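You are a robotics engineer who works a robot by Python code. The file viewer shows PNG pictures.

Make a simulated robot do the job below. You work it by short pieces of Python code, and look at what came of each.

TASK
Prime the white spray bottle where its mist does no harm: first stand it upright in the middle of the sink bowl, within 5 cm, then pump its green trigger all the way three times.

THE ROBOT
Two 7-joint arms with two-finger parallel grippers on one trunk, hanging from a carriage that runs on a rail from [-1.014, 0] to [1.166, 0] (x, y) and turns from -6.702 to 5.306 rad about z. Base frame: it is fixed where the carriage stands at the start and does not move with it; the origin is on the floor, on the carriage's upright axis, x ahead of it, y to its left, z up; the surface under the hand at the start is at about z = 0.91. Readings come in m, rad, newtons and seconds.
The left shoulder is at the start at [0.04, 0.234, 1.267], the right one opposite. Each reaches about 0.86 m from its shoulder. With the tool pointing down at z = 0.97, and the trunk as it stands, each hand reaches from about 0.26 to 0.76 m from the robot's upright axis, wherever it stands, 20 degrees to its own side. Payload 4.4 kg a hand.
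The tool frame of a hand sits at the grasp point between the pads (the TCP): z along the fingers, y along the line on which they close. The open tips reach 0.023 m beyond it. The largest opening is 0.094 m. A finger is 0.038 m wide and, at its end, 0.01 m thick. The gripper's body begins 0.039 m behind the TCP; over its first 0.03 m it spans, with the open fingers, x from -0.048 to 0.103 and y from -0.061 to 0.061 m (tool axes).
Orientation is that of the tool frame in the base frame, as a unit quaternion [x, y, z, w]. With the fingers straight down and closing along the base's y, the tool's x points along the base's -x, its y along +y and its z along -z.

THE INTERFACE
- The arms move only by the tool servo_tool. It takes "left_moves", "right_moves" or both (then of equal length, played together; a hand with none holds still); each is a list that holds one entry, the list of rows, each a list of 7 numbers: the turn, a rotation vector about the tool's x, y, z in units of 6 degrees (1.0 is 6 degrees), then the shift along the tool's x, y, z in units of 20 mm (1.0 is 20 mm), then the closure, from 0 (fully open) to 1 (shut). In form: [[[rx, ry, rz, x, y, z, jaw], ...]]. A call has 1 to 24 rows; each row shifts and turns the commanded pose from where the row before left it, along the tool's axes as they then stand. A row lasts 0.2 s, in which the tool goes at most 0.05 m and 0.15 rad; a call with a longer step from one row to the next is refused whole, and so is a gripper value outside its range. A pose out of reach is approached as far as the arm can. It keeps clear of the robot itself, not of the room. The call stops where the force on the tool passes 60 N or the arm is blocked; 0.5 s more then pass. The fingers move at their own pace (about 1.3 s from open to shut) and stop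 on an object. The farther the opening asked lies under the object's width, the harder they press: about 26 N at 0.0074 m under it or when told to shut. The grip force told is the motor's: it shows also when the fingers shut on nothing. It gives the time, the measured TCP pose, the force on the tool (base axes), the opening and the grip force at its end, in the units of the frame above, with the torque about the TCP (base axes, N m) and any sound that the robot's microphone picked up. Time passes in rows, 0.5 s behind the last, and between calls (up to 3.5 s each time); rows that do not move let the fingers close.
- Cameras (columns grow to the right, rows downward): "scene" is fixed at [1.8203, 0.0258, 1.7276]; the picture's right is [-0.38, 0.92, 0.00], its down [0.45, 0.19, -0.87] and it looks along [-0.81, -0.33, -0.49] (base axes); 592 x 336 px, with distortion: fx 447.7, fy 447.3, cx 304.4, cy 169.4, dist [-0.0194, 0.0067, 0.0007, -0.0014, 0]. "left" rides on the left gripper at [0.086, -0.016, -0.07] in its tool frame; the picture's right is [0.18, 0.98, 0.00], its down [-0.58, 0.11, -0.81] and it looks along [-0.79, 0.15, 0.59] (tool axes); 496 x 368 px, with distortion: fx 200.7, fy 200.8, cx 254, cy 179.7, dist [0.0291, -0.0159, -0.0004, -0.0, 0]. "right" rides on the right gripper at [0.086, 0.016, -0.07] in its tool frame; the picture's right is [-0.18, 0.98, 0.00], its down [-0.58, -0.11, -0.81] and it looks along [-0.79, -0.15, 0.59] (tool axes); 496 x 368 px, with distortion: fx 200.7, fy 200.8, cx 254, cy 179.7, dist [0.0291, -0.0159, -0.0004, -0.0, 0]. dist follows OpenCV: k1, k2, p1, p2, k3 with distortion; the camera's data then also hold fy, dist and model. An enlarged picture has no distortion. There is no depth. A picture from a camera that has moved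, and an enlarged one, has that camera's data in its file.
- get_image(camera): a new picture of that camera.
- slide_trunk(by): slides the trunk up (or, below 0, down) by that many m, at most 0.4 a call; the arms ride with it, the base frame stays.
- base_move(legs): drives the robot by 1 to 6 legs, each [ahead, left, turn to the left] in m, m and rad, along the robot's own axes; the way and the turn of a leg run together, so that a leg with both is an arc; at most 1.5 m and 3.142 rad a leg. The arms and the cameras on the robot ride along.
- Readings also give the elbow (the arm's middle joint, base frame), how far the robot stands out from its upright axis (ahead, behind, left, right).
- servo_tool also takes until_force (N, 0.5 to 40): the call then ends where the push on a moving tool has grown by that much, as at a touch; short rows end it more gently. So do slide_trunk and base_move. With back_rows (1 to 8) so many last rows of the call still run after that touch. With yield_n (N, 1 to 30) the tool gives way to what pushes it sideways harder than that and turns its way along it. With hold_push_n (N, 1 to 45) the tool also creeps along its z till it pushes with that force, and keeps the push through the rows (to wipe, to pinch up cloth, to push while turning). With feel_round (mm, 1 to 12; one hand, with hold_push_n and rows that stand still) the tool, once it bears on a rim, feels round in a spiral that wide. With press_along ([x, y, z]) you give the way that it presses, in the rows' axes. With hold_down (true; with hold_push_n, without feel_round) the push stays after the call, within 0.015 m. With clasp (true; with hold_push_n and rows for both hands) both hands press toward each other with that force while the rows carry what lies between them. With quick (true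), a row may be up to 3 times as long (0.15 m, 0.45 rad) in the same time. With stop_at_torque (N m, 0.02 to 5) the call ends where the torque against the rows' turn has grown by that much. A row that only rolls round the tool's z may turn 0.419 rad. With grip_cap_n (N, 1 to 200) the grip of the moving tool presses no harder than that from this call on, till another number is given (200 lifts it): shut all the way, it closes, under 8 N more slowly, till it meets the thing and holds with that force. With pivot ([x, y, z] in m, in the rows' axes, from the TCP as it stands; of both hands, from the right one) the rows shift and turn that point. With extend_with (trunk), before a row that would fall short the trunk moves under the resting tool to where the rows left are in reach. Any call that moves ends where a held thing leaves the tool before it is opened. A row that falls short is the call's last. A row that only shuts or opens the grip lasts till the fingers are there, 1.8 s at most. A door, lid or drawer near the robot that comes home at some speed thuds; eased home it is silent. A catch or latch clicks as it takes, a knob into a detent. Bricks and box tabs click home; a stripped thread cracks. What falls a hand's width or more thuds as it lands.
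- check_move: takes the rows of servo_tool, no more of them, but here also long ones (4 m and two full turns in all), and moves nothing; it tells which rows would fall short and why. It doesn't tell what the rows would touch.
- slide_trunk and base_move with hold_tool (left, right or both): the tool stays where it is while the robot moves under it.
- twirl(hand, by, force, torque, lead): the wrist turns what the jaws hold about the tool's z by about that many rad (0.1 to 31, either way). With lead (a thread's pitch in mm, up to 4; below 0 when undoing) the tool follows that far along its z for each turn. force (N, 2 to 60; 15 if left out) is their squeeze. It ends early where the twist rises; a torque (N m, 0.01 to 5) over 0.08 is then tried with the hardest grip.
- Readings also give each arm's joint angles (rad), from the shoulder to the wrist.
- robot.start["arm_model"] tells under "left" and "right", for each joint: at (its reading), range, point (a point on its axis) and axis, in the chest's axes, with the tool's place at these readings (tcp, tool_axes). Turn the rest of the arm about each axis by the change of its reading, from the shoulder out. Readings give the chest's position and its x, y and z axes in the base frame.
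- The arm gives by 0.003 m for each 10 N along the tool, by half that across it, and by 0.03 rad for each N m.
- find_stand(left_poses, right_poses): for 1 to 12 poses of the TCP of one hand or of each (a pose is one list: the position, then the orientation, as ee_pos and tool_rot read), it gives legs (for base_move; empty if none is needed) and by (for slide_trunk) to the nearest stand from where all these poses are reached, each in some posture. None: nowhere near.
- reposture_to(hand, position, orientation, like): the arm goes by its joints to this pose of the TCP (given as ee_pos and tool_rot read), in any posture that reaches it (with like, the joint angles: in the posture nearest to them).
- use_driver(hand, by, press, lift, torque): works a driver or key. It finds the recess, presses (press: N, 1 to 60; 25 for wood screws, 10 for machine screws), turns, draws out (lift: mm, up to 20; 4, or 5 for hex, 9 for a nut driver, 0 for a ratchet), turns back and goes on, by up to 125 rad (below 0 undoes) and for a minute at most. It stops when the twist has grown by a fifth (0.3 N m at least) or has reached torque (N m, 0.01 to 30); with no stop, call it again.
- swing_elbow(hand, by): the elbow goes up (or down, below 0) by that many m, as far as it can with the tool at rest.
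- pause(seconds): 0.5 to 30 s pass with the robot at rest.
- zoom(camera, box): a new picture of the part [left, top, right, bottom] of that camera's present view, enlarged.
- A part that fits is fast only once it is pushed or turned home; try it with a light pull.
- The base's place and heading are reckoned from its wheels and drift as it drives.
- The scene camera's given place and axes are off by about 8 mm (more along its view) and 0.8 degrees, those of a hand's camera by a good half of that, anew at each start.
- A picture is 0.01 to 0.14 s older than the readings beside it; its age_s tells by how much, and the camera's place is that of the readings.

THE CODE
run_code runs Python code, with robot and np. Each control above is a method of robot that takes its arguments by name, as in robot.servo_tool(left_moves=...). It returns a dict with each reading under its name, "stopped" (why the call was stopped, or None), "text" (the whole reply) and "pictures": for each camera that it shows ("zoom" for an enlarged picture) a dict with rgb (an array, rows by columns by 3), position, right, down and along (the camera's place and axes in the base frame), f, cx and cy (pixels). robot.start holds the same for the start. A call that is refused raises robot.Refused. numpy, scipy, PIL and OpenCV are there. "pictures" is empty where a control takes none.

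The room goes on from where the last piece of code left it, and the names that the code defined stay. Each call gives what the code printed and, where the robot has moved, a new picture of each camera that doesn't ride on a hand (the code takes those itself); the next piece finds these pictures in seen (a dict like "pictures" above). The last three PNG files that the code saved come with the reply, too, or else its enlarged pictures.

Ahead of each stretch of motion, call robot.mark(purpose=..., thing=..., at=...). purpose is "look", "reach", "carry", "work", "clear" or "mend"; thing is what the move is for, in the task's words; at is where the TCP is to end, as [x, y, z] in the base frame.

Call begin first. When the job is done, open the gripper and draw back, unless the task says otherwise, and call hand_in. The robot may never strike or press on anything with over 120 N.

Request:
begin()

```text
The code runs in /workdir/runs/start0.
t: 0.0
left_ee_pos: [0.4444, -0.0616, 1.2839]
left_tool_rot: [0.0, 1.0, -0.001, 0.0]
left_force: [0.8, -0.7, -0.3]
left_torque: [0.02, 0.0, 0.02]
left_finger_gap: 0.094
left_grip_force: 0.0
left_joint angles: [1.635, 0.068, -1.133, 1.607, 1.66, -2.011, 1.573]
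left_elbow: [0.4158, 0.2308, 1.3055]
right_ee_pos: [0.2864, -0.433, 1.2861]
right_tool_rot: [0.0, 1.0, -0.001, 0.0]
right_force: [0.4, -0.2, 0.3]
right_torque: [-0.02, 0.0, 0.02]
right_finger_gap: 0.0939
right_grip_force: 0.1
right_joint angles: [0.473, 2.086, -0.18, 2.243, 2.136, -1.539, 0.492]
right_elbow: [-0.0154, -0.5619, 1.4395]
trunk travel left (down, up): [-0.404, 0.366]
robot x, y, heading: [0.0034, 0.0013, -0.0]
stands out: [0.5, 0.094, 0.306, 0.646]
chest position: [-0.001, 0.0005, 1.2665]
chest axes: [[1.0, 0.0, 0.0], [0.0, 1.0, 0.0], [0.0, 0.0, 1.0]]
at 0 s; pictures: scene
```

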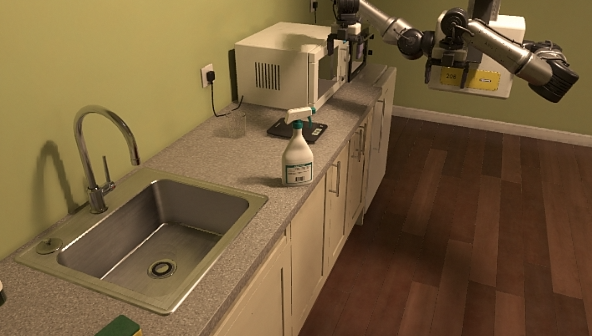

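```python
print(robot.start.keys())
for k,v in robot.start.items():
    if k not in('pictures','text'): print(k,v)
from PIL import Image
p=robot.start['pictures']['scene']
print({k:v for k,v in p.items() if k!='rgb'})
z=robot.zoom(camera='scene',box=[260,95,340,195])
print(z['text'])
print({k:v for k,v in z['pictures']['zoom'].items() if k!='rgb'})
Image.fromarray(z['pictures']['zoom']['rgb']).save('z.png')
for c in['left','right']:
    r=robot.get_image(camera=c)
    print({k:v for k,v in r['pictures'][c].items() if k!='rgb'})
    Image.fromarray(r['pictures'][c]['rgb']).save(c+'.png')
```

```text
dict_keys(['stopped', 'text', 't', 'left_ee_pos', 'left_tool_rot', 'left_force', 'left_torque', 'left_finger_gap', 'left_grip_force', 'left_joint angles', 'left_elbow', 'right_ee_pos', 'right_tool_rot', 'right_force', 'right_torque', 'right_finger_gap', 'right_grip_force', 'right_joint angles', 'right_elbow', 'trunk travel left (down, up)', 'robot x, y, heading', 'stands out', 'chest position', 'chest axes', 'pictures', 'arm_model'])
stopped None
t 0.0
left_ee_pos [0.4444, -0.0616, 1.2839]
left_tool_rot [0.0, 1.0, -0.001, 0.0]
left_force [0.8, -0.7, -0.3]
left_torque [0.02, 0.0, 0.02]
left_finger_gap 0.094
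left_grip_force 0.0
left_joint angles [1.635, 0.068, -1.133, 1.607, 1.66, -2.011, 1.573]
left_elbow [0.4158, 0.2308, 1.3055]
right_ee_pos [0.2864, -0.433, 1.2861]
right_tool_rot [0.0, 1.0, -0.001, 0.0]
right_force [0.4, -0.2, 0.3]
right_torque [-0.02, 0.0, 0.02]
right_finger_gap 0.0939
right_grip_force 0.1
right_joint angles [0.473, 2.086, -0.18, 2.243, 2.136, -1.539, 0.492]
right_elbow [-0.0154, -0.5619, 1.4395]
trunk travel left (down, up) [-0.404, 0.366]
robot x, y, heading [0.0034, 0.0013, -0.0]
stands out [0.5, 0.094, 0.306, 0.646]
chest position [-0.001, 0.0005, 1.2665]
chest axes [[1.0, 0.0, 0.0], [0.0, 1.0, 0.0], [0.0, 0.0, 1.0]]
arm_model {'left': {'at': [1.6359, 0.06842, -1.1322, 1.60675, 1.65963, -2.0101, 1.57272], 'range': [[-1.15192, 2.96706], [-0.40143, 2.56563], [-2.56563, 2.56563], [0.03491, 2.51327], [-2.86234, 2.86234], [-2.00713, 2.00713], [-3.00197, 3.00197]], 'point': [[0.04, 0.1614, 0.0], [0.04, 0.2344, 0.0], [0.1518, 0.242, 0.0073], [0.4139, 0.2317, 0.0377], [0.4449, 0.1386, 0.0845], [0.4445, -0.0618, 0.1787], [0.4445, -0.0618, 0.1237]], 'axis': [[0.0, -1.0, 0.0], [-0.0651, 0.0, 0.9979], [-0.9955, -0.0684, -0.065], [0.0879, -0.4238, -0.9015], [0.0017, 0.9051, -0.4253], [-1.0, 0.0019, 0.0], [0.0, 0.0, 1.0]], 'slides': [False, False, False, False, False, False, False], 'tcp': [0.4445, -0.0618, 0.0167], 'tool_axes': [[-1.0, 0.0, 0.0], [0.0, 1.0, 0.0], [0.0, 0.0, -1.0]]}, 'right': {'at': [0.47316, 2.08497, -0.18029, 2.24292, 2.13646, -1.54025, 0.49271], 'range': [[-1.15192, 2.96706], [-0.40143, 2.56563], [-2.56563, 2.56563], [0.03491, 2.51327], [-2.86234, 2.86234], [-2.00713, 2.00713], [-3.00197, 3.00197]], 'point': [[0.04, -0.1614, 0.0], [0.04, -0.2343, 0.0], [0.0148, -0.3322, 0.0492], [-0.0143, -0.5632, 0.1736], [0.0903, -0.5369, 0.1872], [0.2852, -0.4322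, 0.1804], [0.2852, -0.4322, 0.1254]], 'axis': [[0.0, -1.0, 0.0], [-0.8901, 0.0, -0.4557], [-0.2241, -0.8707, 0.4378], [-0.2307, 0.4838, 0.8442], [0.8805, 0.4731, -0.0305], [0.4733, -0.8809, -0.0007], [-0.0002, 0.0006, -1.0]], 'slides': [False, False, False, False, False, False, False], 'tcp': [0.2852, -0.4321, 0.0184], 'tool_axes': [[-1.0, -0.0004, 0.0002], [-0.0004, 1.0, 0.0006], [-0.0002, 0.0006, -1.0]]}}
{'position': array([1.8203, 0.0258, 1.7276]), 'right': array([-0.3826,  0.9239,  0.    ]), 'down': array([ 0.4526,  0.1874, -0.8718]), 'along': array([-0.8055, -0.3336, -0.4899]), 'f': 447.7, 'cx': 304.4, 'cy': 169.4, 'fy': 447.3, 'dist': array([-0.0194,  0.0067,  0.0007, -0.0014,  0.    ]), 'model': 'radial', 'age_s': 0.099}
3.34 times; it has an f, cx and cy of its own
{'position': array([1.8203, 0.0258, 1.7276]), 'right': array([-0.3826,  0.9239,  0.    ]), 'down': array([ 0.4526,  0.1874, -0.8718]), 'along': array([-0.8055, -0.3336, -0.4899]), 'f': 1495.5, 'cx': 310.6, 'cy': 248.8, 'age_s': 0.099}
{'position': array([ 0.3573, -0.0769,  1.3547]), 'right': array([-1.823e-01,  9.832e-01, -8.000e-04]), 'down': array([0.5809, 0.1084, 0.8067]), 'along': array([ 0.7933,  0.1467, -0.591 ]), 'f': 200.7, 'cx': 254.0, 'cy': 179.7, 'fy': 200.8, 'dist': array([ 0.0291, -0.0159, -0.0004, -0.    ,  0.    ]), 'model': 'radial', 'age_s': 0.046}
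{'position': array([ 0.1976, -0.4163,  1.3544]), 'right': array([1.845e-01, 9.828e-01, 1.000e-04]), 'down': array([ 0.582 , -0.1094,  0.8058]), 'along': array([ 0.7919, -0.1487, -0.5923]), 'f': 200.7, 'cx': 254.0, 'cy': 179.7, 'fy': 200.8, 'dist': array([ 0.0291, -0.0159, -0.0004, -0.    ,  0.    ]), 'model': 'radial', 'age_s': 0.047}
at 0 s; pictures: z.png, left.png, right.png
```

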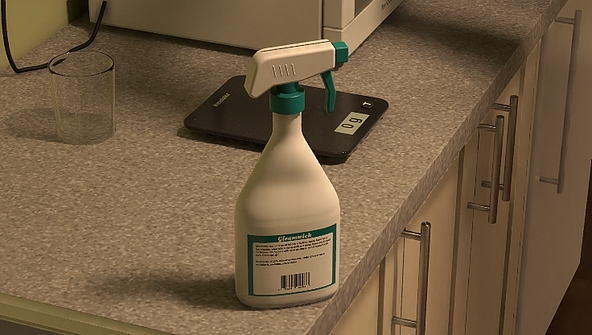

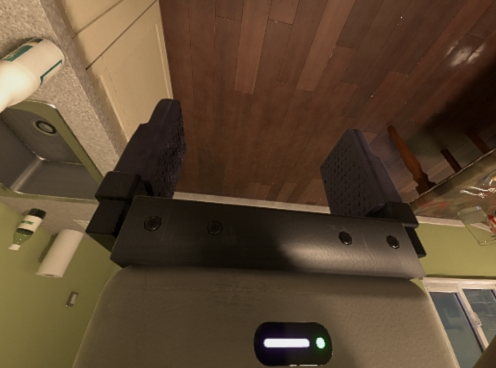

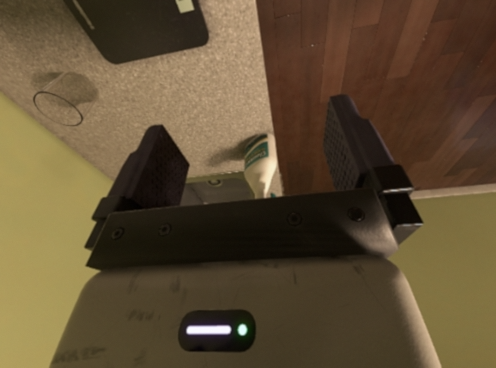

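```python
import cv2
from scipy.spatial.transform import Rotation as Rot
def ray(p,u,v):
    if 'dist' in p:
        K=np.array([[p['f'],0,p['cx']],[0,p.get('fy',p['f']),p['cy']],[0,0,1]])
        x,y=cv2.undistortPoints(np.array([[[u,v]]],float),K,np.array(p['dist']))[0,0]
    else:
        x=(u-p['cx'])/p['f']; y=(v-p['cy'])/p['f']
    d=x*np.array(p['right'])+y*np.array(p['down'])+np.array(p['along'])
    return np.array(p['position']),d/np.linalg.norm(d)
def onz(p,u,v,z):
    o,d=ray(p,u,v); return o+d*(z-o[2])/d[2]
def proj(p,X):
    X=np.array(X)-p['position']
    x,y,z=X@p['right'],X@p['down'],X@p['along']
    x/=z;y/=z
    if 'dist' in p:
        k1,k2,p1,p2,k3=p['dist']; r2=x*x+y*y; s=1+k1*r2+k2*r2*r2
        x,y=x*s+2*p1*x*y+p2*(r2+2*x*x),y*s+p1*(r2+2*y*y)+2*p2*x*y
    return np.array([p['f']*x+p['cx'],p.get('fy',p['f'])*y+p['cy']])
def tri(*rs):
    A=np.zeros((3,3));b=np.zeros(3)
    for o,d in rs:
        M=np.eye(3)-np.outer(d,d);A+=M;b+=M@o
    X=np.linalg.solve(A,b)
    return X,[np.linalg.norm(np.cross(X-o,d)) for o,d in rs]
def Z(cam,box,name):
    p=robot.zoom(camera=cam,box=box)['pictures']['zoom']
    Image.fromarray(p['rgb']).save(name+'.png'); print(name,p['rgb'].shape,p['f'],p['cx'],p['cy']); return p
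np.set_printoptions(precision=4,suppress=True)
S0=robot.start['pictures']['scene']
zb=z['pictures']['zoom']
zh=Z('scene',[270,95,330,140],'zh')
zs=Z('scene',[0,150,290,325],'zs')
zr=Z('right',[215,125,305,205],'zr')
```

```text
zh (335, 592, 3) 3321.8 328.2 552.8
zs (335, 592, 3) 849.8 585.5 37.3
zr (369, 496, 3) 927.5 220.3 252.0
at 0 s; pictures: zh.png, zs.png, zr.png
```

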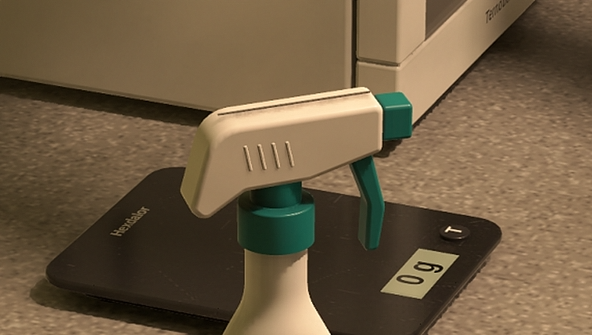

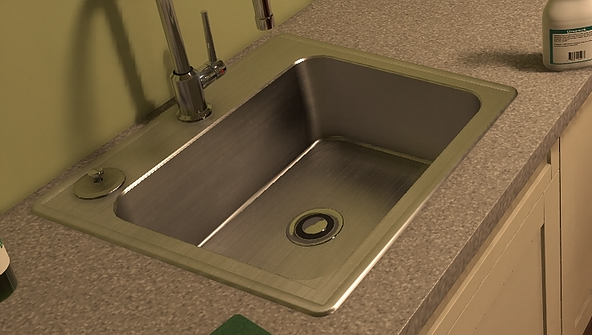

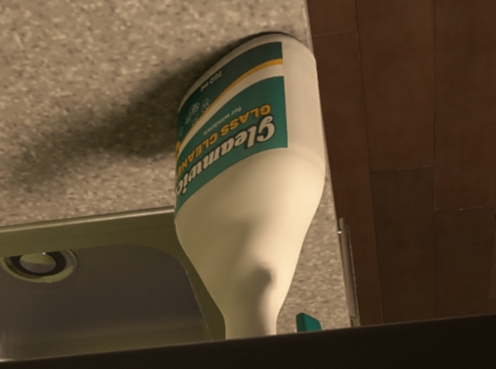

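```python
zl=Z('left',[0,20,140,210],'zl')
zg=Z('scene',[320,0,400,90],'zg')
zg2=Z('scene',[410,0,510,100],'zg2')
for n,uv in dict(rimFL=(327,316),rimFR=(519,91),rimBR=(283,34),rimBL=(30,210),bowlBR=(308,52),bowlFR=(490,95),bowlBL=(108,210),bowlFL=(318,288)).items():
    print(n,onz(zs,*uv,0.912))
print('drain',tri(ray(zs,314.5,226),ray(zr,38,262)))
print('bottle',onz(zb,288,308,0.91),onz(zb,238,297,0.91),onz(zb,337,291,0.91))
print('trigtip',tri(ray(zh,369,248),ray(zr,307,315)))
```

```text
zl (369, 496, 3) 384.8 510.4 310.8
zg (335, 592, 3) 1648.6 90.0 627.5
zg2 (335, 592, 3) 1478.2 -221.4 564.5
rimFL [ 1.2519 -0.5557  0.912 ]
rimFR [ 0.7024 -0.5639  0.912 ]
rimBR [ 0.6953 -1.086   0.912 ]
rimBL [ 1.2537 -1.0739  0.912 ]
bowlBR [ 0.7338 -0.995   0.912 ]
bowlFR [ 0.7334 -0.605   0.912 ]
bowlBL [ 1.2108 -0.9702  0.912 ]
bowlFL [ 1.2182 -0.5955  0.912 ]
drain (array([ 0.9964, -0.7884,  0.7537]), [np.float64(0.0165741010522254), np.float64(0.016574101052225572)])
bottle [ 0.6014 -0.5045  0.91  ] [ 0.6013 -0.562   0.91  ] [ 0.5498 -0.47    0.91  ]
trigtip (array([ 0.5735, -0.4573,  1.1233]), [np.float64(0.014098256397361515), np.float64(0.014098256397361612)])
at 0 s; pictures: zl.png, zg.png, zg2.png
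```

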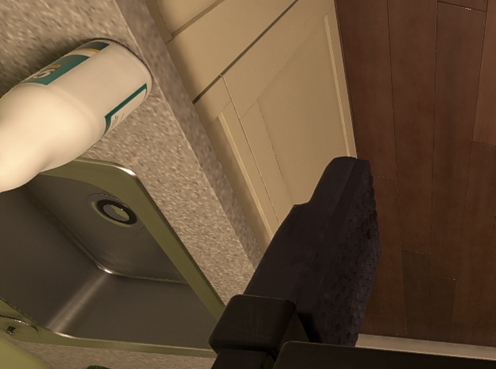

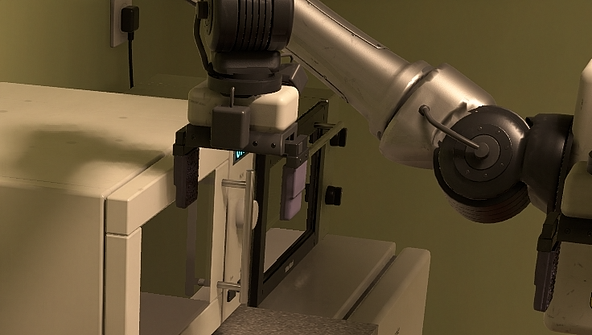

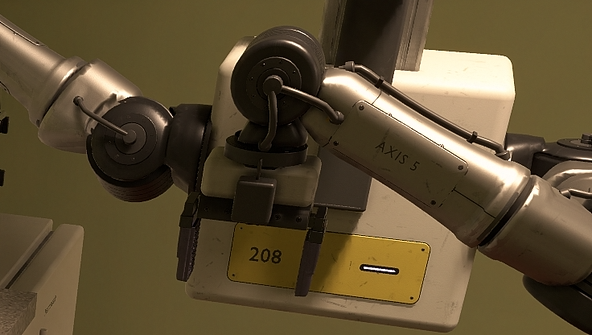

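```python
for s in(-1,1):
    for dx in(0,0.012):
        print('R',s,dx,proj(zg,[0.2864+dx,-0.433+s*0.052,1.2631]),'L',proj(zg2,[0.4444+dx,-0.0616+s*0.052,1.2609]))
zg=Z('scene',[322,30,376,62],'zg')
zg2=Z('scene',[418,58,474,92],'zg2')
for s in(-1,1):
    for dx in(0,0.012):
        print('R',s,dx,proj(zg,[0.2864+dx,-0.433+s*0.052,1.2631]),'L',proj(zg2,[0.4444+dx,-0.0616+s*0.052,1.2609]))
print('drain',tri(ray(zl,116,211),ray(zr,38,262)),tri(ray(zl,116,211),ray(zs,314.5,226)))
zf=Z('scene',[40,90,190,230],'zf')
```

```text
R -1 0 [206.0033 238.9292] L [203.4674 305.9357]
R -1 0.012 [202.0326 242.1302] L [201.5165 309.9605]
R 1 0 [307.5976 250.5936] L [319.7055 320.6449]
R 1 0.012 [304.1582 253.9355] L [318.5432 324.8802]
zg (335, 592, 3) 4641.8 -168.6 1451.3
zg2 (335, 592, 3) 4348.2 -1086.1 1089.2
R -1 0 [158.0189 357.2397] L [163.6688 328.6201]
R -1 0.012 [146.8391 366.2524] L [157.9304 340.4593]
R 1 0 [444.068 390.082] L [505.5892 371.888 ]
R 1 0.012 [434.384  399.4913] L [502.1702 384.3462]
drain (array([ 1.0203, -0.7866,  0.7202]), [np.float64(0.0033524106882062417), np.float64(0.003352410688206393)]) (array([ 1.0006, -0.785 ,  0.7483]), [np.float64(0.022666525927156518), np.float64(0.02266652592715648)])
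zf (335, 592, 3) 1064.4 733.3 190.1
at 0 s; pictures: zg.png, zg2.png, zf.png
```

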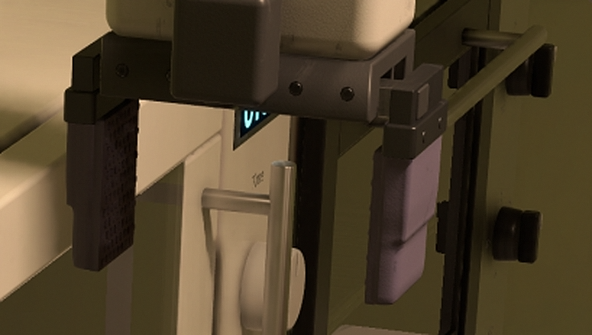

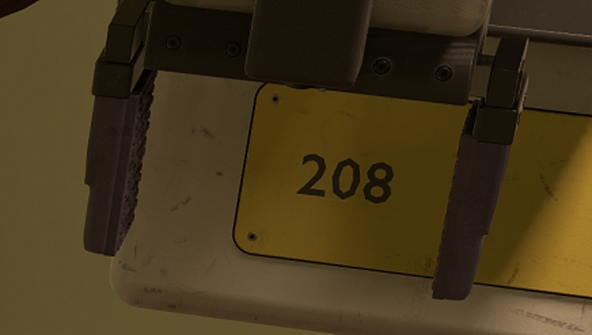

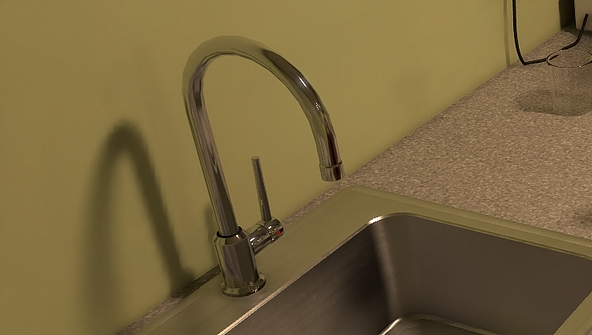

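```python
zd=Z('scene',[130,245,195,290],'zd')
zl2=Z('left',[0,90,90,170],'zl2')
zr2=Z('right',[180,160,260,210],'zr2')
```

```text
zd (335, 592, 3) 3309.5 1345.9 -559.6
zl2 (369, 496, 3) 926.6 1206.6 412.4
zr2 (369, 496, 3) 1248.7 458.7 151.4
at 0 s; pictures: zd.png, zl2.png, zr2.png
```

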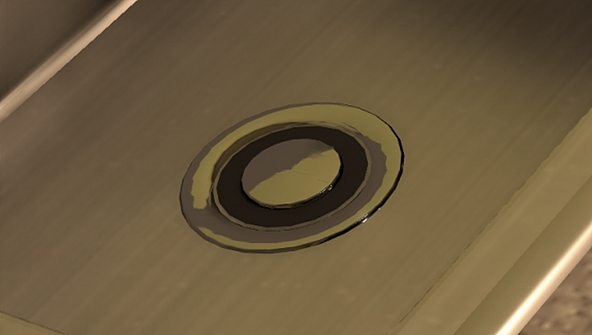

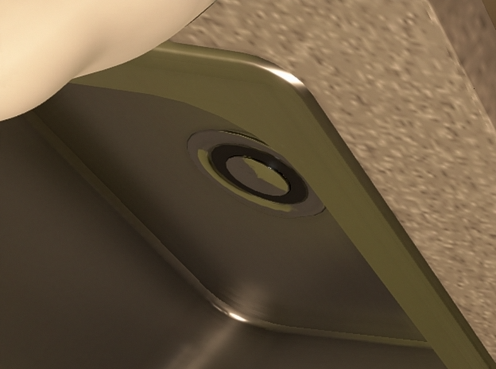

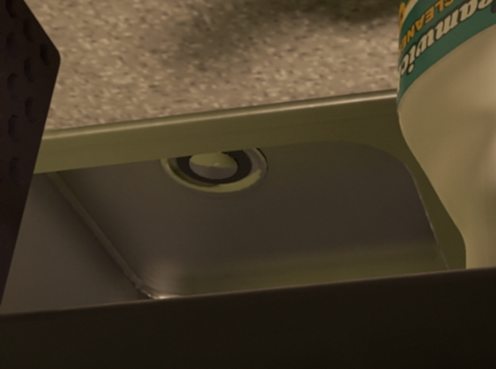

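```python
zb2=Z('scene',[265,135,335,195],'zb2')
zr3=Z('right',[20,0,280,190],'zr3')
zs3=Z('scene',[210,95,350,175],'zs3')
```

```text
zb2 (335, 592, 3) 2492.5 320.4 191.7
zr3 (369, 496, 3) 378.5 446.9 345.9
zs3 (335, 592, 3) 1867.4 397.7 311.1
at 0 s; pictures: zb2.png, zr3.png, zs3.png
```

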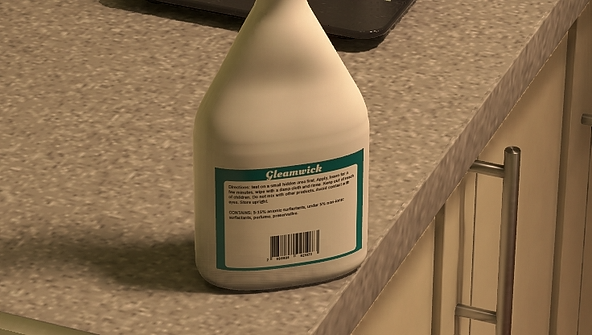

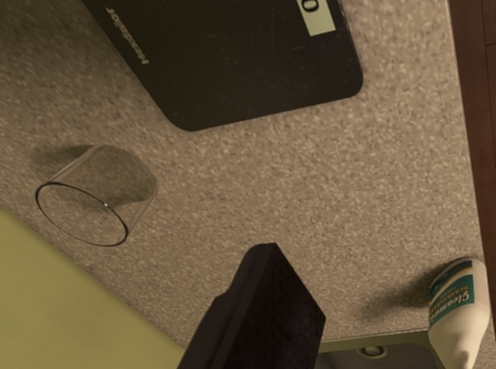

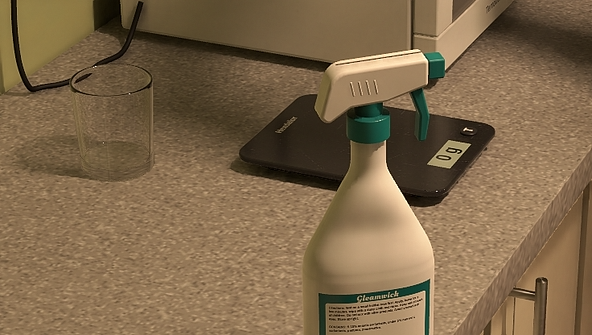

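```python
from scipy.optimize import least_squares
def corr(p,d):
    q=dict(p); R=Rot.from_rotvec(d[3:6]).as_matrix()
    q['position']=p['position']+d[:3]
    for k in('right','down','along'): q[k]=R@p[k]
    return q
pts={'drain':[('s',zd,292,172),('l',zl2,257,175),('r',zr2,213,164)],
'd1':[('s',zs3,427,165),('r',zr3,309,36)],'d2':[('s',zs3,451,169),('r',zr3,336,30)],
'glass':[('s',zs3,111,79),('r',zr3,83,213)],'trig':[('s',zh,369,247),('r',zr,307,317)]}
known=[(zg,88,268,[0.2864+.011,-0.433-.052,1.2631]),(zg,378,303,[0.2864+.011,-0.433+.052,1.2631]),(zg2,97,253,[0.4444+.011,-0.0616-.052,1.2609]),(zg2,450,299,[0.4444+.011,-0.0616+.052,1.2609])]
names=list(pts)
def res(x):
    D={'s':x[:6],'l':x[6:12],'r':x[12:18]}; r=[]
    r+=list(x[:3]/0.006)+list(x[3:6]/0.011)
    for k in'lr': r+=list(D[k][:3]/0.003)+list(D[k][3:]/0.006)
    for i,n in enumerate(names):
        X=x[18+3*i:21+3*i]
        for c,p,u,v in pts[n]: r+=list((proj(corr(p,D[c]),X)-[u,v])/p['f']/(0.001 if c=='s' else 0.003))
    for p,u,v,X in known: r+=list((proj(corr(p,D['s']),X)-[u,v])/p['f']/0.0012)
    return np.array(r)
x0=np.concatenate([np.zeros(18)]+[tri(*[ray(p,u,v) for c,p,u,v in pts[n]])[0] for n in names])
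s=least_squares(res,x0);x=s.x
print(s.cost,x[:18].reshape(3,6),dict(zip(names,x[18:].reshape(-1,3))))
DS=x[:6];DL=x[6:12];DR=x[12:18]
C=lambda p:corr(p,DS)
for n,uv in dict(rimFL=(327,316),rimFR=(519,91),rimBR=(283,34),rimBL=(30,210),bowlBR=(308,52),bowlFR=(490,95),bowlBL=(108,210),bowlFL=(318,288)).items():
    print(n,onz(C(zs),*uv,0.912))
print('faucet base',onz(C(zf),243,285,0.915))
print('edge',onz(C(zb2),312,335,.91),onz(C(zb2),563,0,.91),onz(corr(zr3,DR),447,0,.91),onz(corr(zr,DR),347,325,.91))
```

```text
8.227283258812108 [[-0.0015  0.003  -0.0035  0.0167 -0.0135 -0.0078]
 [-0.0003 -0.0008  0.0006 -0.0037 -0.0008 -0.0029]
 [-0.0014  0.0036  0.0029 -0.0006  0.0006  0.0013]] {'drain': array([ 1.0034, -0.7749,  0.7377]), 'd1': array([ 0.2816, -0.5562,  0.9256]), 'd2': array([ 0.282 , -0.5303,  0.926 ]), 'glass': array([ 0.3665, -0.85  ,  0.9963]), 'trig': array([ 0.592 , -0.4423,  1.1075])}
rimFL [ 1.271  -0.5207  0.912 ]
rimFR [ 0.7448 -0.5195  0.912 ]
rimBR [ 0.7453 -1.0131  0.912 ]
rimBL [ 1.2745 -1.0152  0.912 ]
bowlBR [ 0.7803 -0.9286  0.912 ]
bowlFR [ 0.7747 -0.5593  0.912 ]
bowlBL [ 1.233  -0.9161  0.912 ]
bowlFL [ 1.2386 -0.5585  0.912 ]
faucet base [ 1.011  -0.9737  0.915 ]
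edge [ 0.6861 -0.4265  0.91  ] [ 0.1979 -0.4241  0.91  ] [ 0.2835 -0.4292  0.91  ] [ 0.9251 -0.4315  0.91  ]
at 0 s; pictures: none, as the robot has not moved
```

```python
def vaxis(*rs):
    A=[];b=[]
    for o,d in rs:
        n=np.array([-d[1],d[0]]);n/=np.linalg.norm(n);A.append(n);b.append(n@o[:2])
    X=np.linalg.lstsq(np.array(A),np.array(b),rcond=None)[0]; return X,np.array(A)@X-b
print(vaxis(ray(C(zh),276,275),ray(corr(zr,DR),251,330)))
print(vaxis(ray(C(zh),276,275),ray(corr(zr,DR),251,330),ray(corr(zl,DL),55,122)))
for uv in[(198,270),(215,286),(250,293),(300,290),(340,280),(362,265)]: print(onz(C(zb2),*uv,.91))
for uv in[(190,88),(225,52),(265,33),(290,34),(310,50)]: print('r',onz(corr(zr,DR),*uv,.91))
for uv in[(80,45),(105,38),(130,48),(148,68),(151,90)]: print('l',onz(corr(zl,DL),*uv,.91))
for zt in(1.17,1.18,1.19):
    a=onz(C(zh),218,113,zt);b=onz(C(zh),371,91,zt);print(zt,a,b,np.degrees(np.arctan2(*(b-a)[1::-1])),np.linalg.norm(b-a))
for uv in[(160,163),(250,95),(340,58),(450,84),(470,120),(370,243),(270,275),(160,235)]: print('bowl',onz(C(zs),*uv,.912))
def onplane(p,u,v,P,n):
    o,d=ray(p,u,v); return o+d*((np.array(P)-o)@n)/(d@n)
for uv in[(332,178),(320,110),(235,42),(192,80),(256,158)]: print('tap',onplane(C(zf),*uv,[1.009,0,0],np.array([1,0,0])))
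```

```text
(array([ 0.6188, -0.4749]), array([-0.,  0.]))
(array([ 0.6224, -0.4743]), array([ 0.0008,  0.0011, -0.0006]))
[ 0.647  -0.5178  0.91  ]
[ 0.6596 -0.5008  0.91  ]
[ 0.6585 -0.4782  0.91  ]
[ 0.6436 -0.4517  0.91  ]
[ 0.6237 -0.4336  0.91  ]
[ 0.6024 -0.4275  0.91  ]
r [ 0.6116 -0.5107  0.91  ]
r [ 0.5855 -0.4826  0.91  ]
r [ 0.575  -0.4557  0.91  ]
r [ 0.5786 -0.4406  0.91  ]
r [ 0.5937 -0.4299  0.91  ]
l [ 0.5884 -0.4805  0.91  ]
l [ 0.5768 -0.4514  0.91  ]
l [ 0.5822 -0.4321  0.91  ]
l [ 0.5996 -0.4246  0.91  ]
l [ 0.6237 -0.4339  0.91  ]
1.17 [ 0.6175 -0.5024  1.17  ] [ 0.569  -0.4515  1.17  ] 133.6318842419473 0.07027189357156095
1.18 [ 0.6392 -0.4928  1.18  ] [ 0.5916 -0.4429  1.18  ] 133.6318842419472 0.06900372163699467
1.19 [ 0.6609 -0.4832  1.19  ] [ 0.6141 -0.4342  1.19  ] 133.63188424194718 0.06773554970242829
bowl [ 1.1268 -0.9294  0.912 ]
bowl [ 0.9315 -0.93    0.912 ]
bowl [ 0.7748 -0.8627  0.912 ]
bowl [ 0.7717 -0.6382  0.912 ]
bowl [ 0.8509 -0.5558  0.912 ]
bowl [ 1.1472 -0.5441  0.912 ]
bowl [ 1.2441 -0.6282  0.912 ]
bowl [ 1.2428 -0.8119  0.912 ]
tap [ 1.009 -0.788  1.115]
tap [ 1.009  -0.7849  1.202 ]
tap [ 1.009  -0.8868  1.2655]
tap [ 1.009  -0.9684  1.205 ]
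tap [ 1.009  -0.8982  1.1174]
at 0 s; pictures: none, as the robot has not moved
```

```python
B0=np.array([0.6205,-0.474,0.91]); a0=np.radians(133)
n0=np.array([np.cos(a0),np.sin(a0),0]); s0=np.array([np.sin(a0),-np.cos(a0),0]) # s0 toward scene camera
def rectify(p,O,ex,ey,xr,yr,sc=5000,name='rect',step=0.01):
    xs=np.arange(xr[0],xr[1],1/sc); ys=np.arange(yr[1],yr[0],-1/sc)
    P=O+xs[None,:,None]*ex+ys[:,None,None]*ey
    uv=proj(p,P.reshape(-1,3)).reshape(2,len(ys),len(xs)).astype(np.float32)
    im=cv2.remap(p['rgb'],uv[0],uv[1],cv2.INTER_CUBIC); ov=im.copy()
    for gx in np.arange(np.ceil(xr[0]/step)*step,xr[1],step):
        u=int((gx-xr[0])*sc); cv2.line(ov,(u,0),(u,len(ys)),(255,255,0),1); cv2.putText(im,'%d'%round(gx*1000),(u+2,12),0,0.4,(255,255,255),1)
    for gy in np.arange(np.ceil(yr[0]/step)*step,yr[1],step):
        v=int((yr[1]-gy)*sc); cv2.line(ov,(0,v),(len(xs),v),(255,255,0),1); cv2.putText(im,'%d'%round(gy*1000),(2,v-2),0,0.4,(255,255,255),1)
    Image.fromarray(cv2.addWeighted(im,.75,ov,.25,0)).save(name+'.png')
ez=np.array([0,0,1.])
rectify(C(zh),B0,n0,ez,(-.07,.09),(.16,.29),name='r0')
rectify(C(zh),B0+s0*0.014,n0,ez,(-.07,.09),(.16,.29),name='r1')
cl=[(226,228),(210,170),(197,115),(192,85),(197,60),(212,47),(235,45),(262,55),(290,77),(313,105),(326,135),(331,165),(333,177)]
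for ang in(60,70,80,90,100,110,120):
    e=np.array([np.cos(np.radians(ang)),np.sin(np.radians(ang)),0]);n=np.cross(e,ez);O=np.array([1.011,-0.9737,0])
    P=np.array([onplane(C(zf),*uv,O,n) for uv in cl]);q=np.c_[(P-O)@e,P[:,2]]
    f=least_squares(lambda c:np.hypot(q[2:11,0]-c[0],q[2:11,1]-c[1])-c[2],[.09,1.17,.09])
    print(ang,f.x,f.cost**.5,P[-1])
```

```text
60 [0.4322 0.8023 0.5672] 0.013383233206657392 [ 1.2722 -0.5213  1.3141]
70 [0.1939 1.0948 0.2071] 0.010155367515354898 [ 1.1199 -0.6746  1.1999]
80 [0.125  1.1515 0.1257] 0.004691769860908233 [ 1.0516 -0.7432  1.1487]
90 [0.095  1.1672 0.0958] 0.002557104789256008 [ 1.011  -0.7841  1.1182]
100 [0.0793 1.1709 0.0823] 0.007917086619448592 [ 0.9826 -0.8127  1.0969]
110 [0.0702 1.1701 0.0757] 0.01307223606848085 [ 0.9605 -0.835   1.0803]
120 [0.0649 1.1669 0.073 ] 0.017594463147894625 [ 0.9418 -0.8538  1.0663]
at 0 s; pictures: r0.png, r1.png
```

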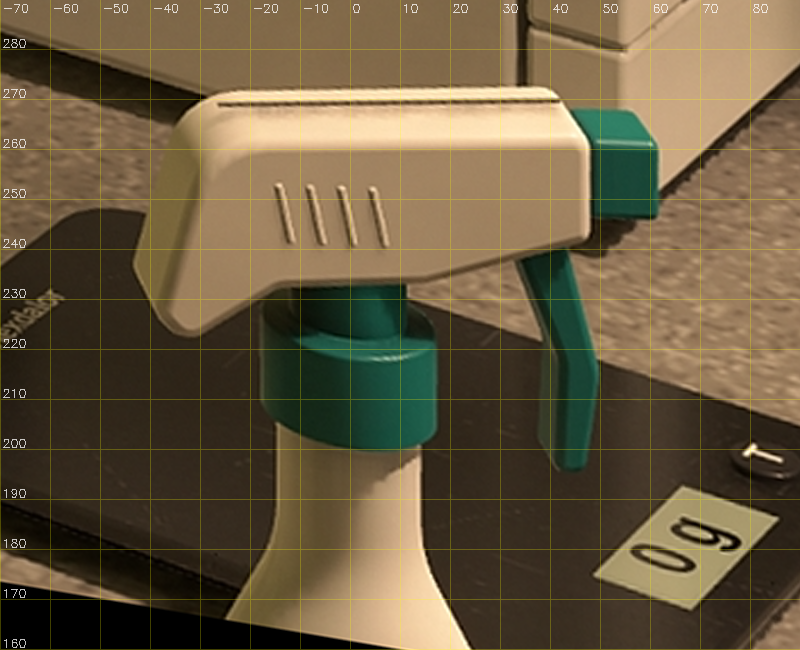

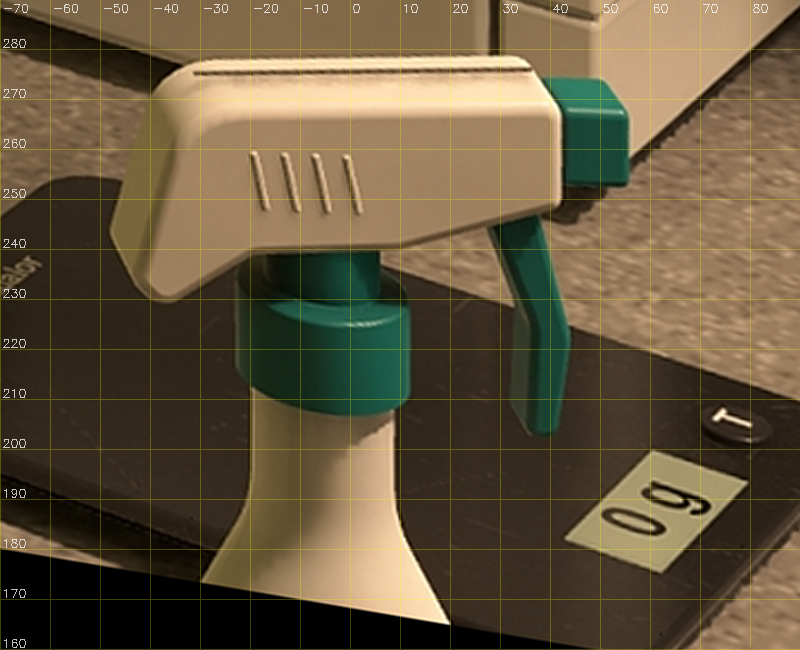

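```python
st=robot.start
def pose(st,h='right'): return np.array(st[h+'_ee_pos']),Rot.from_quat(st[h+'_tool_rot']).as_matrix()
P,R=pose(st)
zfa=Z('right',[310,80,440,250],'zfa'); zfb=Z('right',[70,110,210,270],'zfb')
rectify(zfa,P+R[:,1]*0.047,R[:,0],R[:,2],(-.04,.04),(-.05,.04),name='r0',sc=6000)
rectify(zfb,P-R[:,1]*0.047,R[:,0],R[:,2],(-.04,.04),(-.05,.04),name='r1',sc=6000)
print('micro base',onz(C(S0),310,111,.92),onz(C(S0),238,102,.92))
mb=onz(C(S0),310,111,.92)
print('micro top',onplane(C(S0),309,55,mb,np.array([1,0,0])))
def side(psi,t,roll=0):
    psi,t=np.radians(psi),np.radians(t)
    z=np.array([np.cos(t)*np.cos(psi),np.cos(t)*np.sin(psi),-np.sin(t)]);y=np.array([-np.sin(psi),np.cos(psi),0])
    return np.c_[np.cross(y,z),y,z]@Rot.from_rotvec([0,0,np.radians(roll)]).as_matrix()
def rows_from(P,R,poses):
    rows=[]
    for p,r,j in poses:
        rows.append(list(Rot.from_matrix(R.T@r).as_rotvec()/np.radians(6))+list(R.T@(p-P)/0.02)+[j]); P,R=p,r
    return [[float(v) for v in r] for r in rows]
Rg=side(43,20); G=B0+[0,0,0.203]-Rg[:,2]*0.006
pre=G-Rg[:,2]*0.06
print(G,pre)
print(robot.check_move(right_moves=[rows_from(P,R,[(pre,Rg,.5),(G,Rg,.5),(G+[0,0,.04],Rg,.5)])])['text'])
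q=lambda R:list(Rot.from_matrix(R).as_quat())
Rs=side(-90,20)
print(robot.find_stand(right_poses=[[1.008,-.70,1.16]+q(Rs),[1.008,-.735,.94]+q(Rs),[1.008,-.62,1.03]+q(Rs)])['text'])
```

```text
zfa (369, 496, 3) 438.7 -13.5 215.9
zfb (369, 496, 3) 465.6 509.3 160.6
micro base [ 0.0467 -0.6527  0.92  ] [ 0.0815 -1.0071  0.92  ]
micro top [ 0.0467 -0.6617  1.1777]
[ 0.6164 -0.4778  1.1151] [ 0.5751 -0.5163  1.1356]
every row is in reach
legs: [[0.5998, 0.0001, 0.0]]
by: -0.1
at 0 s; pictures: scene, zfb.png, r0.png, r1.png
```

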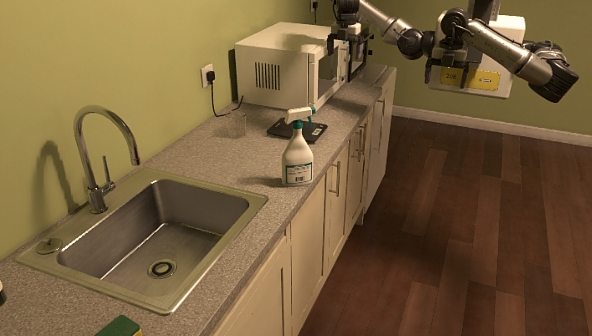

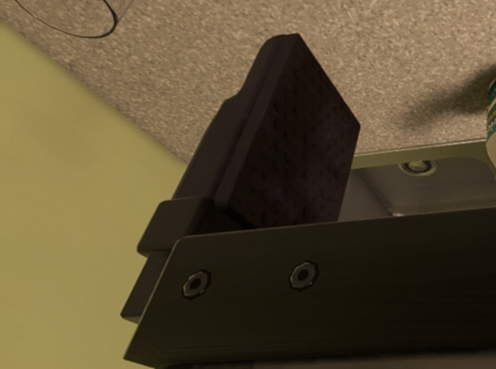

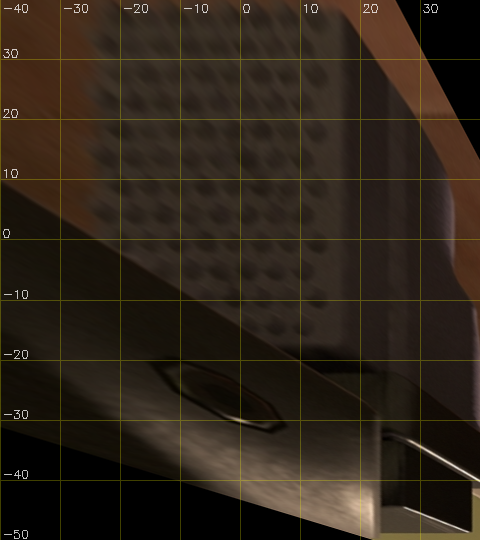

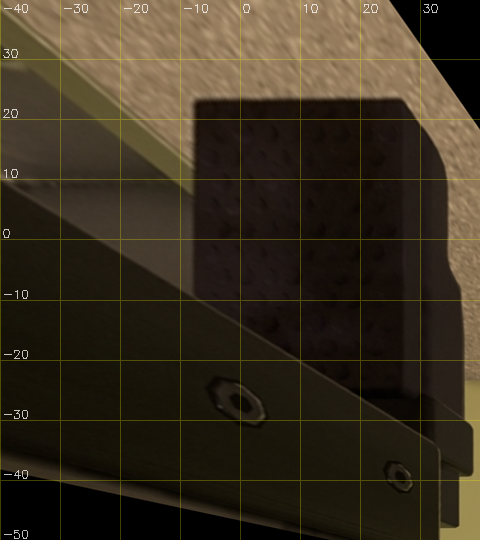

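```python
def ZB(cam,box,name,g=0.55):
    p=robot.zoom(camera=cam,box=box)['pictures']['zoom']
    Image.fromarray((255*(p['rgb']/255.)**g).astype(np.uint8)).save(name+'.png'); return p
fa=ZB('right',[305,85,415,200],'fa');fb=ZB('right',[100,115,215,215],'fb');fc=ZB('right',[70,160,440,290],'fc')
```

```text
at 0 s; pictures: fa.png, fb.png, fc.png
```

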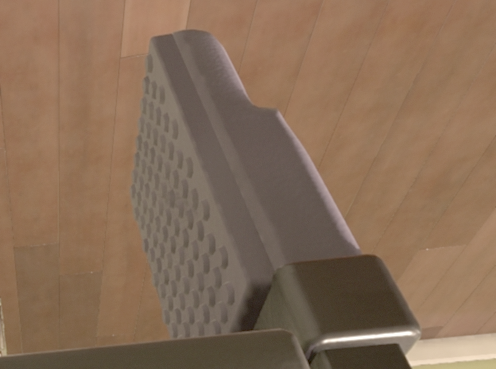

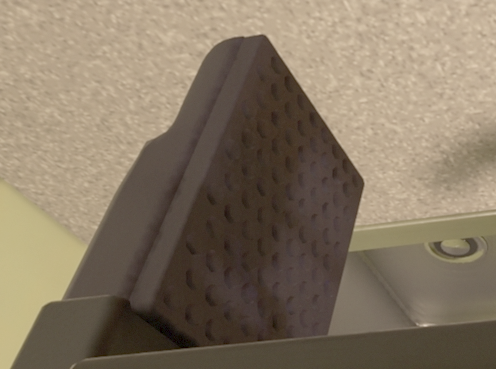

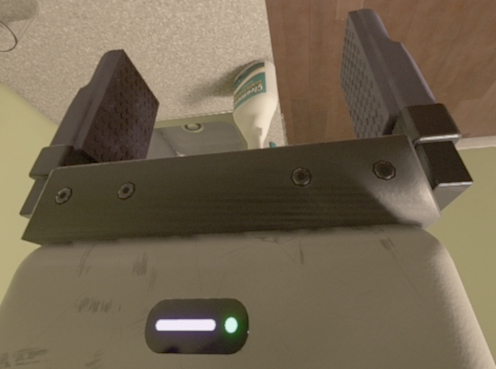

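```python
P0,R0=pose(robot.start)
print(R0.T@(fa['position']-P0),R0.T@fa['right'],R0.T@fa['down'],R0.T@fa['along'])
def res2(x):
    r=list(res(x[:-7])); w,zb_,sx,sz,y1,y2,zt=x[-7:]; D=x[12:18]
    obs=[(fa,151,37,[w,.047,zt]),(fa,131,192,[-w,.047,zt]),(fb,264,34,[w,-.047,zt]),(fb,365,182,[-w,-.047,zt]),(fa,247,286,[w,.047,zb_]),(fb,151,310,[w,-.047,zb_]),
     (fc,64,195,[sx,-y1,sz]),(fc,126,190,[sx,-y2,sz]),(fc,301,176,[sx,y2,sz]),(fc,384,170,[sx,y1,sz])]
    for p,u,v,X in obs: r+=list((proj(corr(p,D),P0+R0@X)-[u,v])/p['f']/0.003)
    r+=[(w-.0185)/.001,(zt-.023)/.0007,(sz+.039)/.01]
    return np.array(r)
s2=least_squares(res2,np.r_[x,.019,-.025,.03,-.039,.047,.028,.023]);x2=s2.x
print(s2.cost,x2[:18].reshape(3,6),dict(zip(names,x2[18:-7].reshape(-1,3))),x2[-7:],s2.fun[-23:])
DS=x2[:6];DL=x2[6:12];DR=x2[12:18]
print(vaxis(ray(C(zh),276,275),ray(corr(zr,DR),251,330),ray(corr(zl,DL),55,122)))
for uv in[(198,270),(250,293),(340,280)]: print(onz(C(zb2),*uv,.91))
for uv in[(190,88),(265,33),(310,50)]: print('r',onz(corr(zr,DR),*uv,.91))
for uv in[(160,163),(250,95),(340,58),(450,84),(470,120),(370,243),(270,275),(160,235)]: print('bowl',onz(C(zs),*uv,.912))
cc=corr(fa,DR); CAMT={'position':R0.T@(cc['position']-P0),**{k:R0.T@cc[k] for k in('right','down','along')}}
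print(CAMT)
def H(p,st):
    P,R=pose(st);q=dict(p);q['position']=P+R@CAMT['position']
    for k in('right','down','along'): q[k]=R@CAMT[k]
    return q
```

```text
[ 0.0888  0.0166 -0.0683] [-0.1845  0.9828 -0.0021] [-0.582  -0.111  -0.8056] [-0.7919 -0.1475  0.5926]
16.993676053979797 [[-0.0004  0.0033 -0.0012  0.0137 -0.0152 -0.0083]
 [ 0.0002 -0.001   0.0013 -0.0059 -0.0038 -0.002 ]
 [ 0.006   0.0031  0.0048 -0.0006 -0.0004 -0.0012]] {'drain': array([ 1.0067, -0.7759,  0.7422]), 'd1': array([ 0.2885, -0.5559,  0.9297]), 'd2': array([ 0.289 , -0.5302,  0.9301]), 'glass': array([ 0.3722, -0.8484,  1.0005]), 'trig': array([ 0.597 , -0.4428,  1.111 ])} [ 0.0179 -0.0275  0.0255 -0.0466  0.0388  0.0213  0.0233] [-0.6581 -0.133  -0.1113  1.7733  0.443   0.1881 -0.5937 -1.2349  0.4235
  0.0546  0.0018 -0.2399 -0.2406  0.4624  0.2988  0.3656  0.2275  0.084
 -0.2586 -0.796  -0.595   0.365  -0.7554]
(array([ 0.6243, -0.475 ]), array([ 0.0008,  0.0011, -0.0006]))
[ 0.6463 -0.5205  0.91  ]
[ 0.658  -0.4807  0.91  ]
[ 0.6234 -0.4359  0.91  ]
r [ 0.6213 -0.5127  0.91  ]
r [ 0.5846 -0.4572  0.91  ]
r [ 0.6034 -0.4314  0.91  ]
bowl [ 1.1252 -0.9358  0.912 ]
bowl [ 0.9294 -0.9359  0.912 ]
bowl [ 0.7726 -0.8677  0.912 ]
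bowl [ 0.7705 -0.6417  0.912 ]
bowl [ 0.8501 -0.559   0.912 ]
bowl [ 1.1469 -0.5477  0.912 ]
bowl [ 1.2438 -0.6326  0.912 ]
bowl [ 1.242  -0.8176  0.912 ]
{'position': array([ 0.0828,  0.0197, -0.0731]), 'right': array([-0.1856,  0.9826, -0.0015]), 'down': array([-0.5816, -0.1112, -0.8059]), 'along': array([-0.7919, -0.1488,  0.5922])}
at 0 s; pictures: none, as the robot has not moved
```

```python
B0=np.array([0.624,-0.475,0.912])
def ease(n,a=0.25):
    t=(np.arange(n)+.5)/n; v=np.minimum(1,np.minimum(t,1-t)/a); return np.cumsum(v)/v.sum()
def bez(ps,t):
    ps=[np.array(p,float) for p in ps]
    while len(ps)>1: ps=[(1-t)*a+t*b for a,b in zip(ps,ps[1:])]
    return ps[0]
def slerp(Ra,Rb,t): return Ra@Rot.from_rotvec(Rot.from_matrix(Ra.T@Rb).as_rotvec()*t).as_matrix()
def show(st):
    print(st['stopped'],{k:st[k] for k in st if k.startswith('right') or k in('t','robot x, y, heading','chest position')})
def go(poses,**kw):
    global st,Pc,Rc
    st=robot.servo_tool(right_moves=[rows_from(Pc,Rc,poses)],**kw)
    if st['stopped']: Pc,Rc=pose(st)
    else: Pc,Rc=poses[-1][0],poses[-1][1]
    print('\n'.join(l for l in st['text'].split('\n') if not l.startswith('left')));print('aim',Pc); return st
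Pc,Rc=P0,R0
Rg=side(43,20); G=B0+[0,0,0.203]-Rg[:,2]*0.006
pre=G-Rg[:,2]*0.05
poses=[(bez([Pc,pre-Rg[:,2]*0.07,pre],t),slerp(Rc,Rg,t),0.53*t) for t in ease(15)]
robot.mark(purpose='reach',thing='white spray bottle',at=[float(v) for v in G])
go(poses)
h1=H(robot.get_image(camera='right')['pictures']['right'],st);Image.fromarray(h1['rgb']).save('h1.png')
h2=H(ZB('right',[170,40,350,220],'h2',.8),st)
s1=Z('scene',[250,70,340,160],'s1')
```

```text
t: 2.8
right_ee_pos: [0.4678, -0.5105, 1.1913]
right_tool_rot: [-0.14, 0.952, 0.103, 0.254]
right_force: [1.1, 0.5, -0.3]
right_torque: [0.0, -0.03, 0.02]
right_finger_gap: 0.0621
right_grip_force: 0.0
right_joint angles: [0.342, 1.52, -0.119, 1.817, 1.724, -1.267, -0.04]
right_elbow: [0.0791, -0.608, 1.2576]
right joints allow a turn about the tool's z of: [3.665, -2.967]
the right forearm leant on something, up to 91 N
trunk travel left (down, up): [-0.405, 0.365]
robot x, y, heading: [0.0035, 0.0013, -0.0]
stands out: [0.505, 0.094, 0.311, 0.666]
chest position: [0.0012, 0.0043, 1.2692]
chest axes: [[1.0, 0.0004, 0.002], [-0.0004, 1.0, 0.0051], [-0.002, -0.0051, 1.0]]
hardest press of base, trunk or arm so far: 73 N
stops so far: 1
stopped in row 9 (right hand): the arm was blocked (forearm on something outside); the commanded pose is now the measured one
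aim [ 0.4678 -0.5105  1.1913]
s1 (335, 592, 3) 1659.4 330.6 369.3
at 3 s; hardest press of base, trunk or arm so far: 73 N; pictures: scene, h1.png, h2.png, s1.png
```

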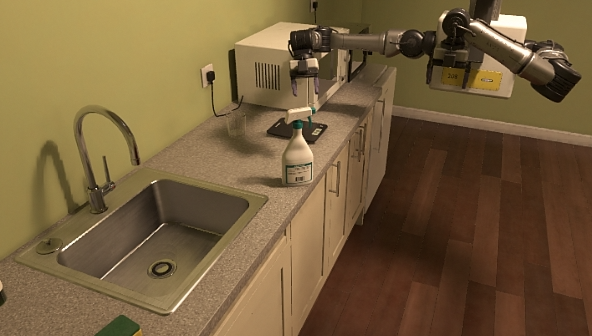

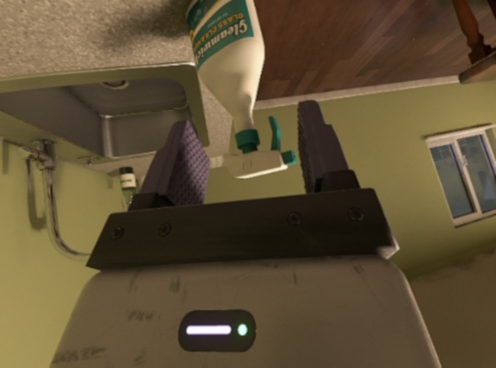

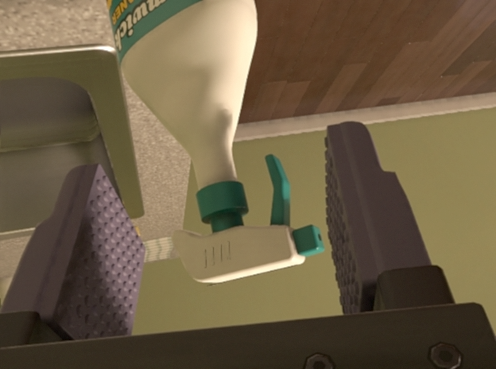

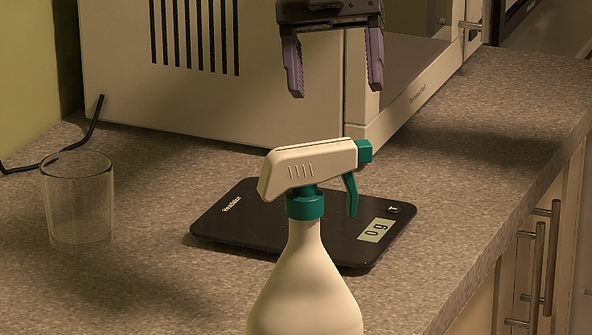

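```python
m1=Z('scene',[225,5,405,125],'m1')
robot.mark(purpose='mend',thing='right elbow, off the microwave',at=[float(v) for v in Pc])
st=robot.swing_elbow(hand='right',by=0.12);print(st['text'])
m2=Z('scene',[225,5,405,125],'m2')
m3=robot.zoom(camera='scene',box=[210,95,350,175])['pictures']['zoom']
Image.fromarray(np.vstack([zs3['rgb'],m3['rgb']])).save('m3.png')
```

```text
m1 (335, 592, 3) 1238.5 266.0 457.4
t: 4.4
left_ee_pos: [0.444, -0.0619, 1.2839]
left_tool_rot: [0.0, 1.0, 0.0, 0.0]
left_force: [0.3, 0.2, 0.0]
left_torque: [0.01, -0.02, 0.01]
left_finger_gap: 0.094
left_grip_force: 0.0
left_joint angles: [1.628, 0.07, -1.134, 1.613, 1.655, -2.007, 1.574]
left_elbow: [0.4158, 0.2316, 1.3051]
right_ee_pos: [0.4637, -0.5142, 1.194]
right_tool_rot: [-0.141, 0.952, 0.1, 0.252]
right_force: [-0.5, -0.6, 0.6]
right_torque: [0.05, 0.02, -0.01]
right_finger_gap: 0.0621
right_grip_force: 0.1
right_joint angles: [0.466, 1.548, -0.272, 1.819, 1.745, -1.232, -0.045]
right_elbow: [0.0733, -0.608, 1.2664]
right hand out of reach, approached as far as the arm can: row 1
the right forearm leant on something, up to 54 N
trunk travel left (down, up): [-0.405, 0.365]
robot x, y, heading: [0.0034, 0.0013, -0.0]
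stands out: [0.503, 0.094, 0.306, 0.67]
chest position: [0.0005, 0.0004, 1.2703]
chest axes: [[1.0, 0.0, 0.0], [0.0, 1.0, 0.0001], [0.0, -0.0001, 1.0]]
hardest press of base, trunk or arm so far: 73 N
stops so far: 1
m2 (335, 592, 3) 1238.5 266.0 457.4
at 4 s; hardest press of base, trunk or arm so far: 73 N; pictures: scene, m1.png, m2.png, m3.png
```

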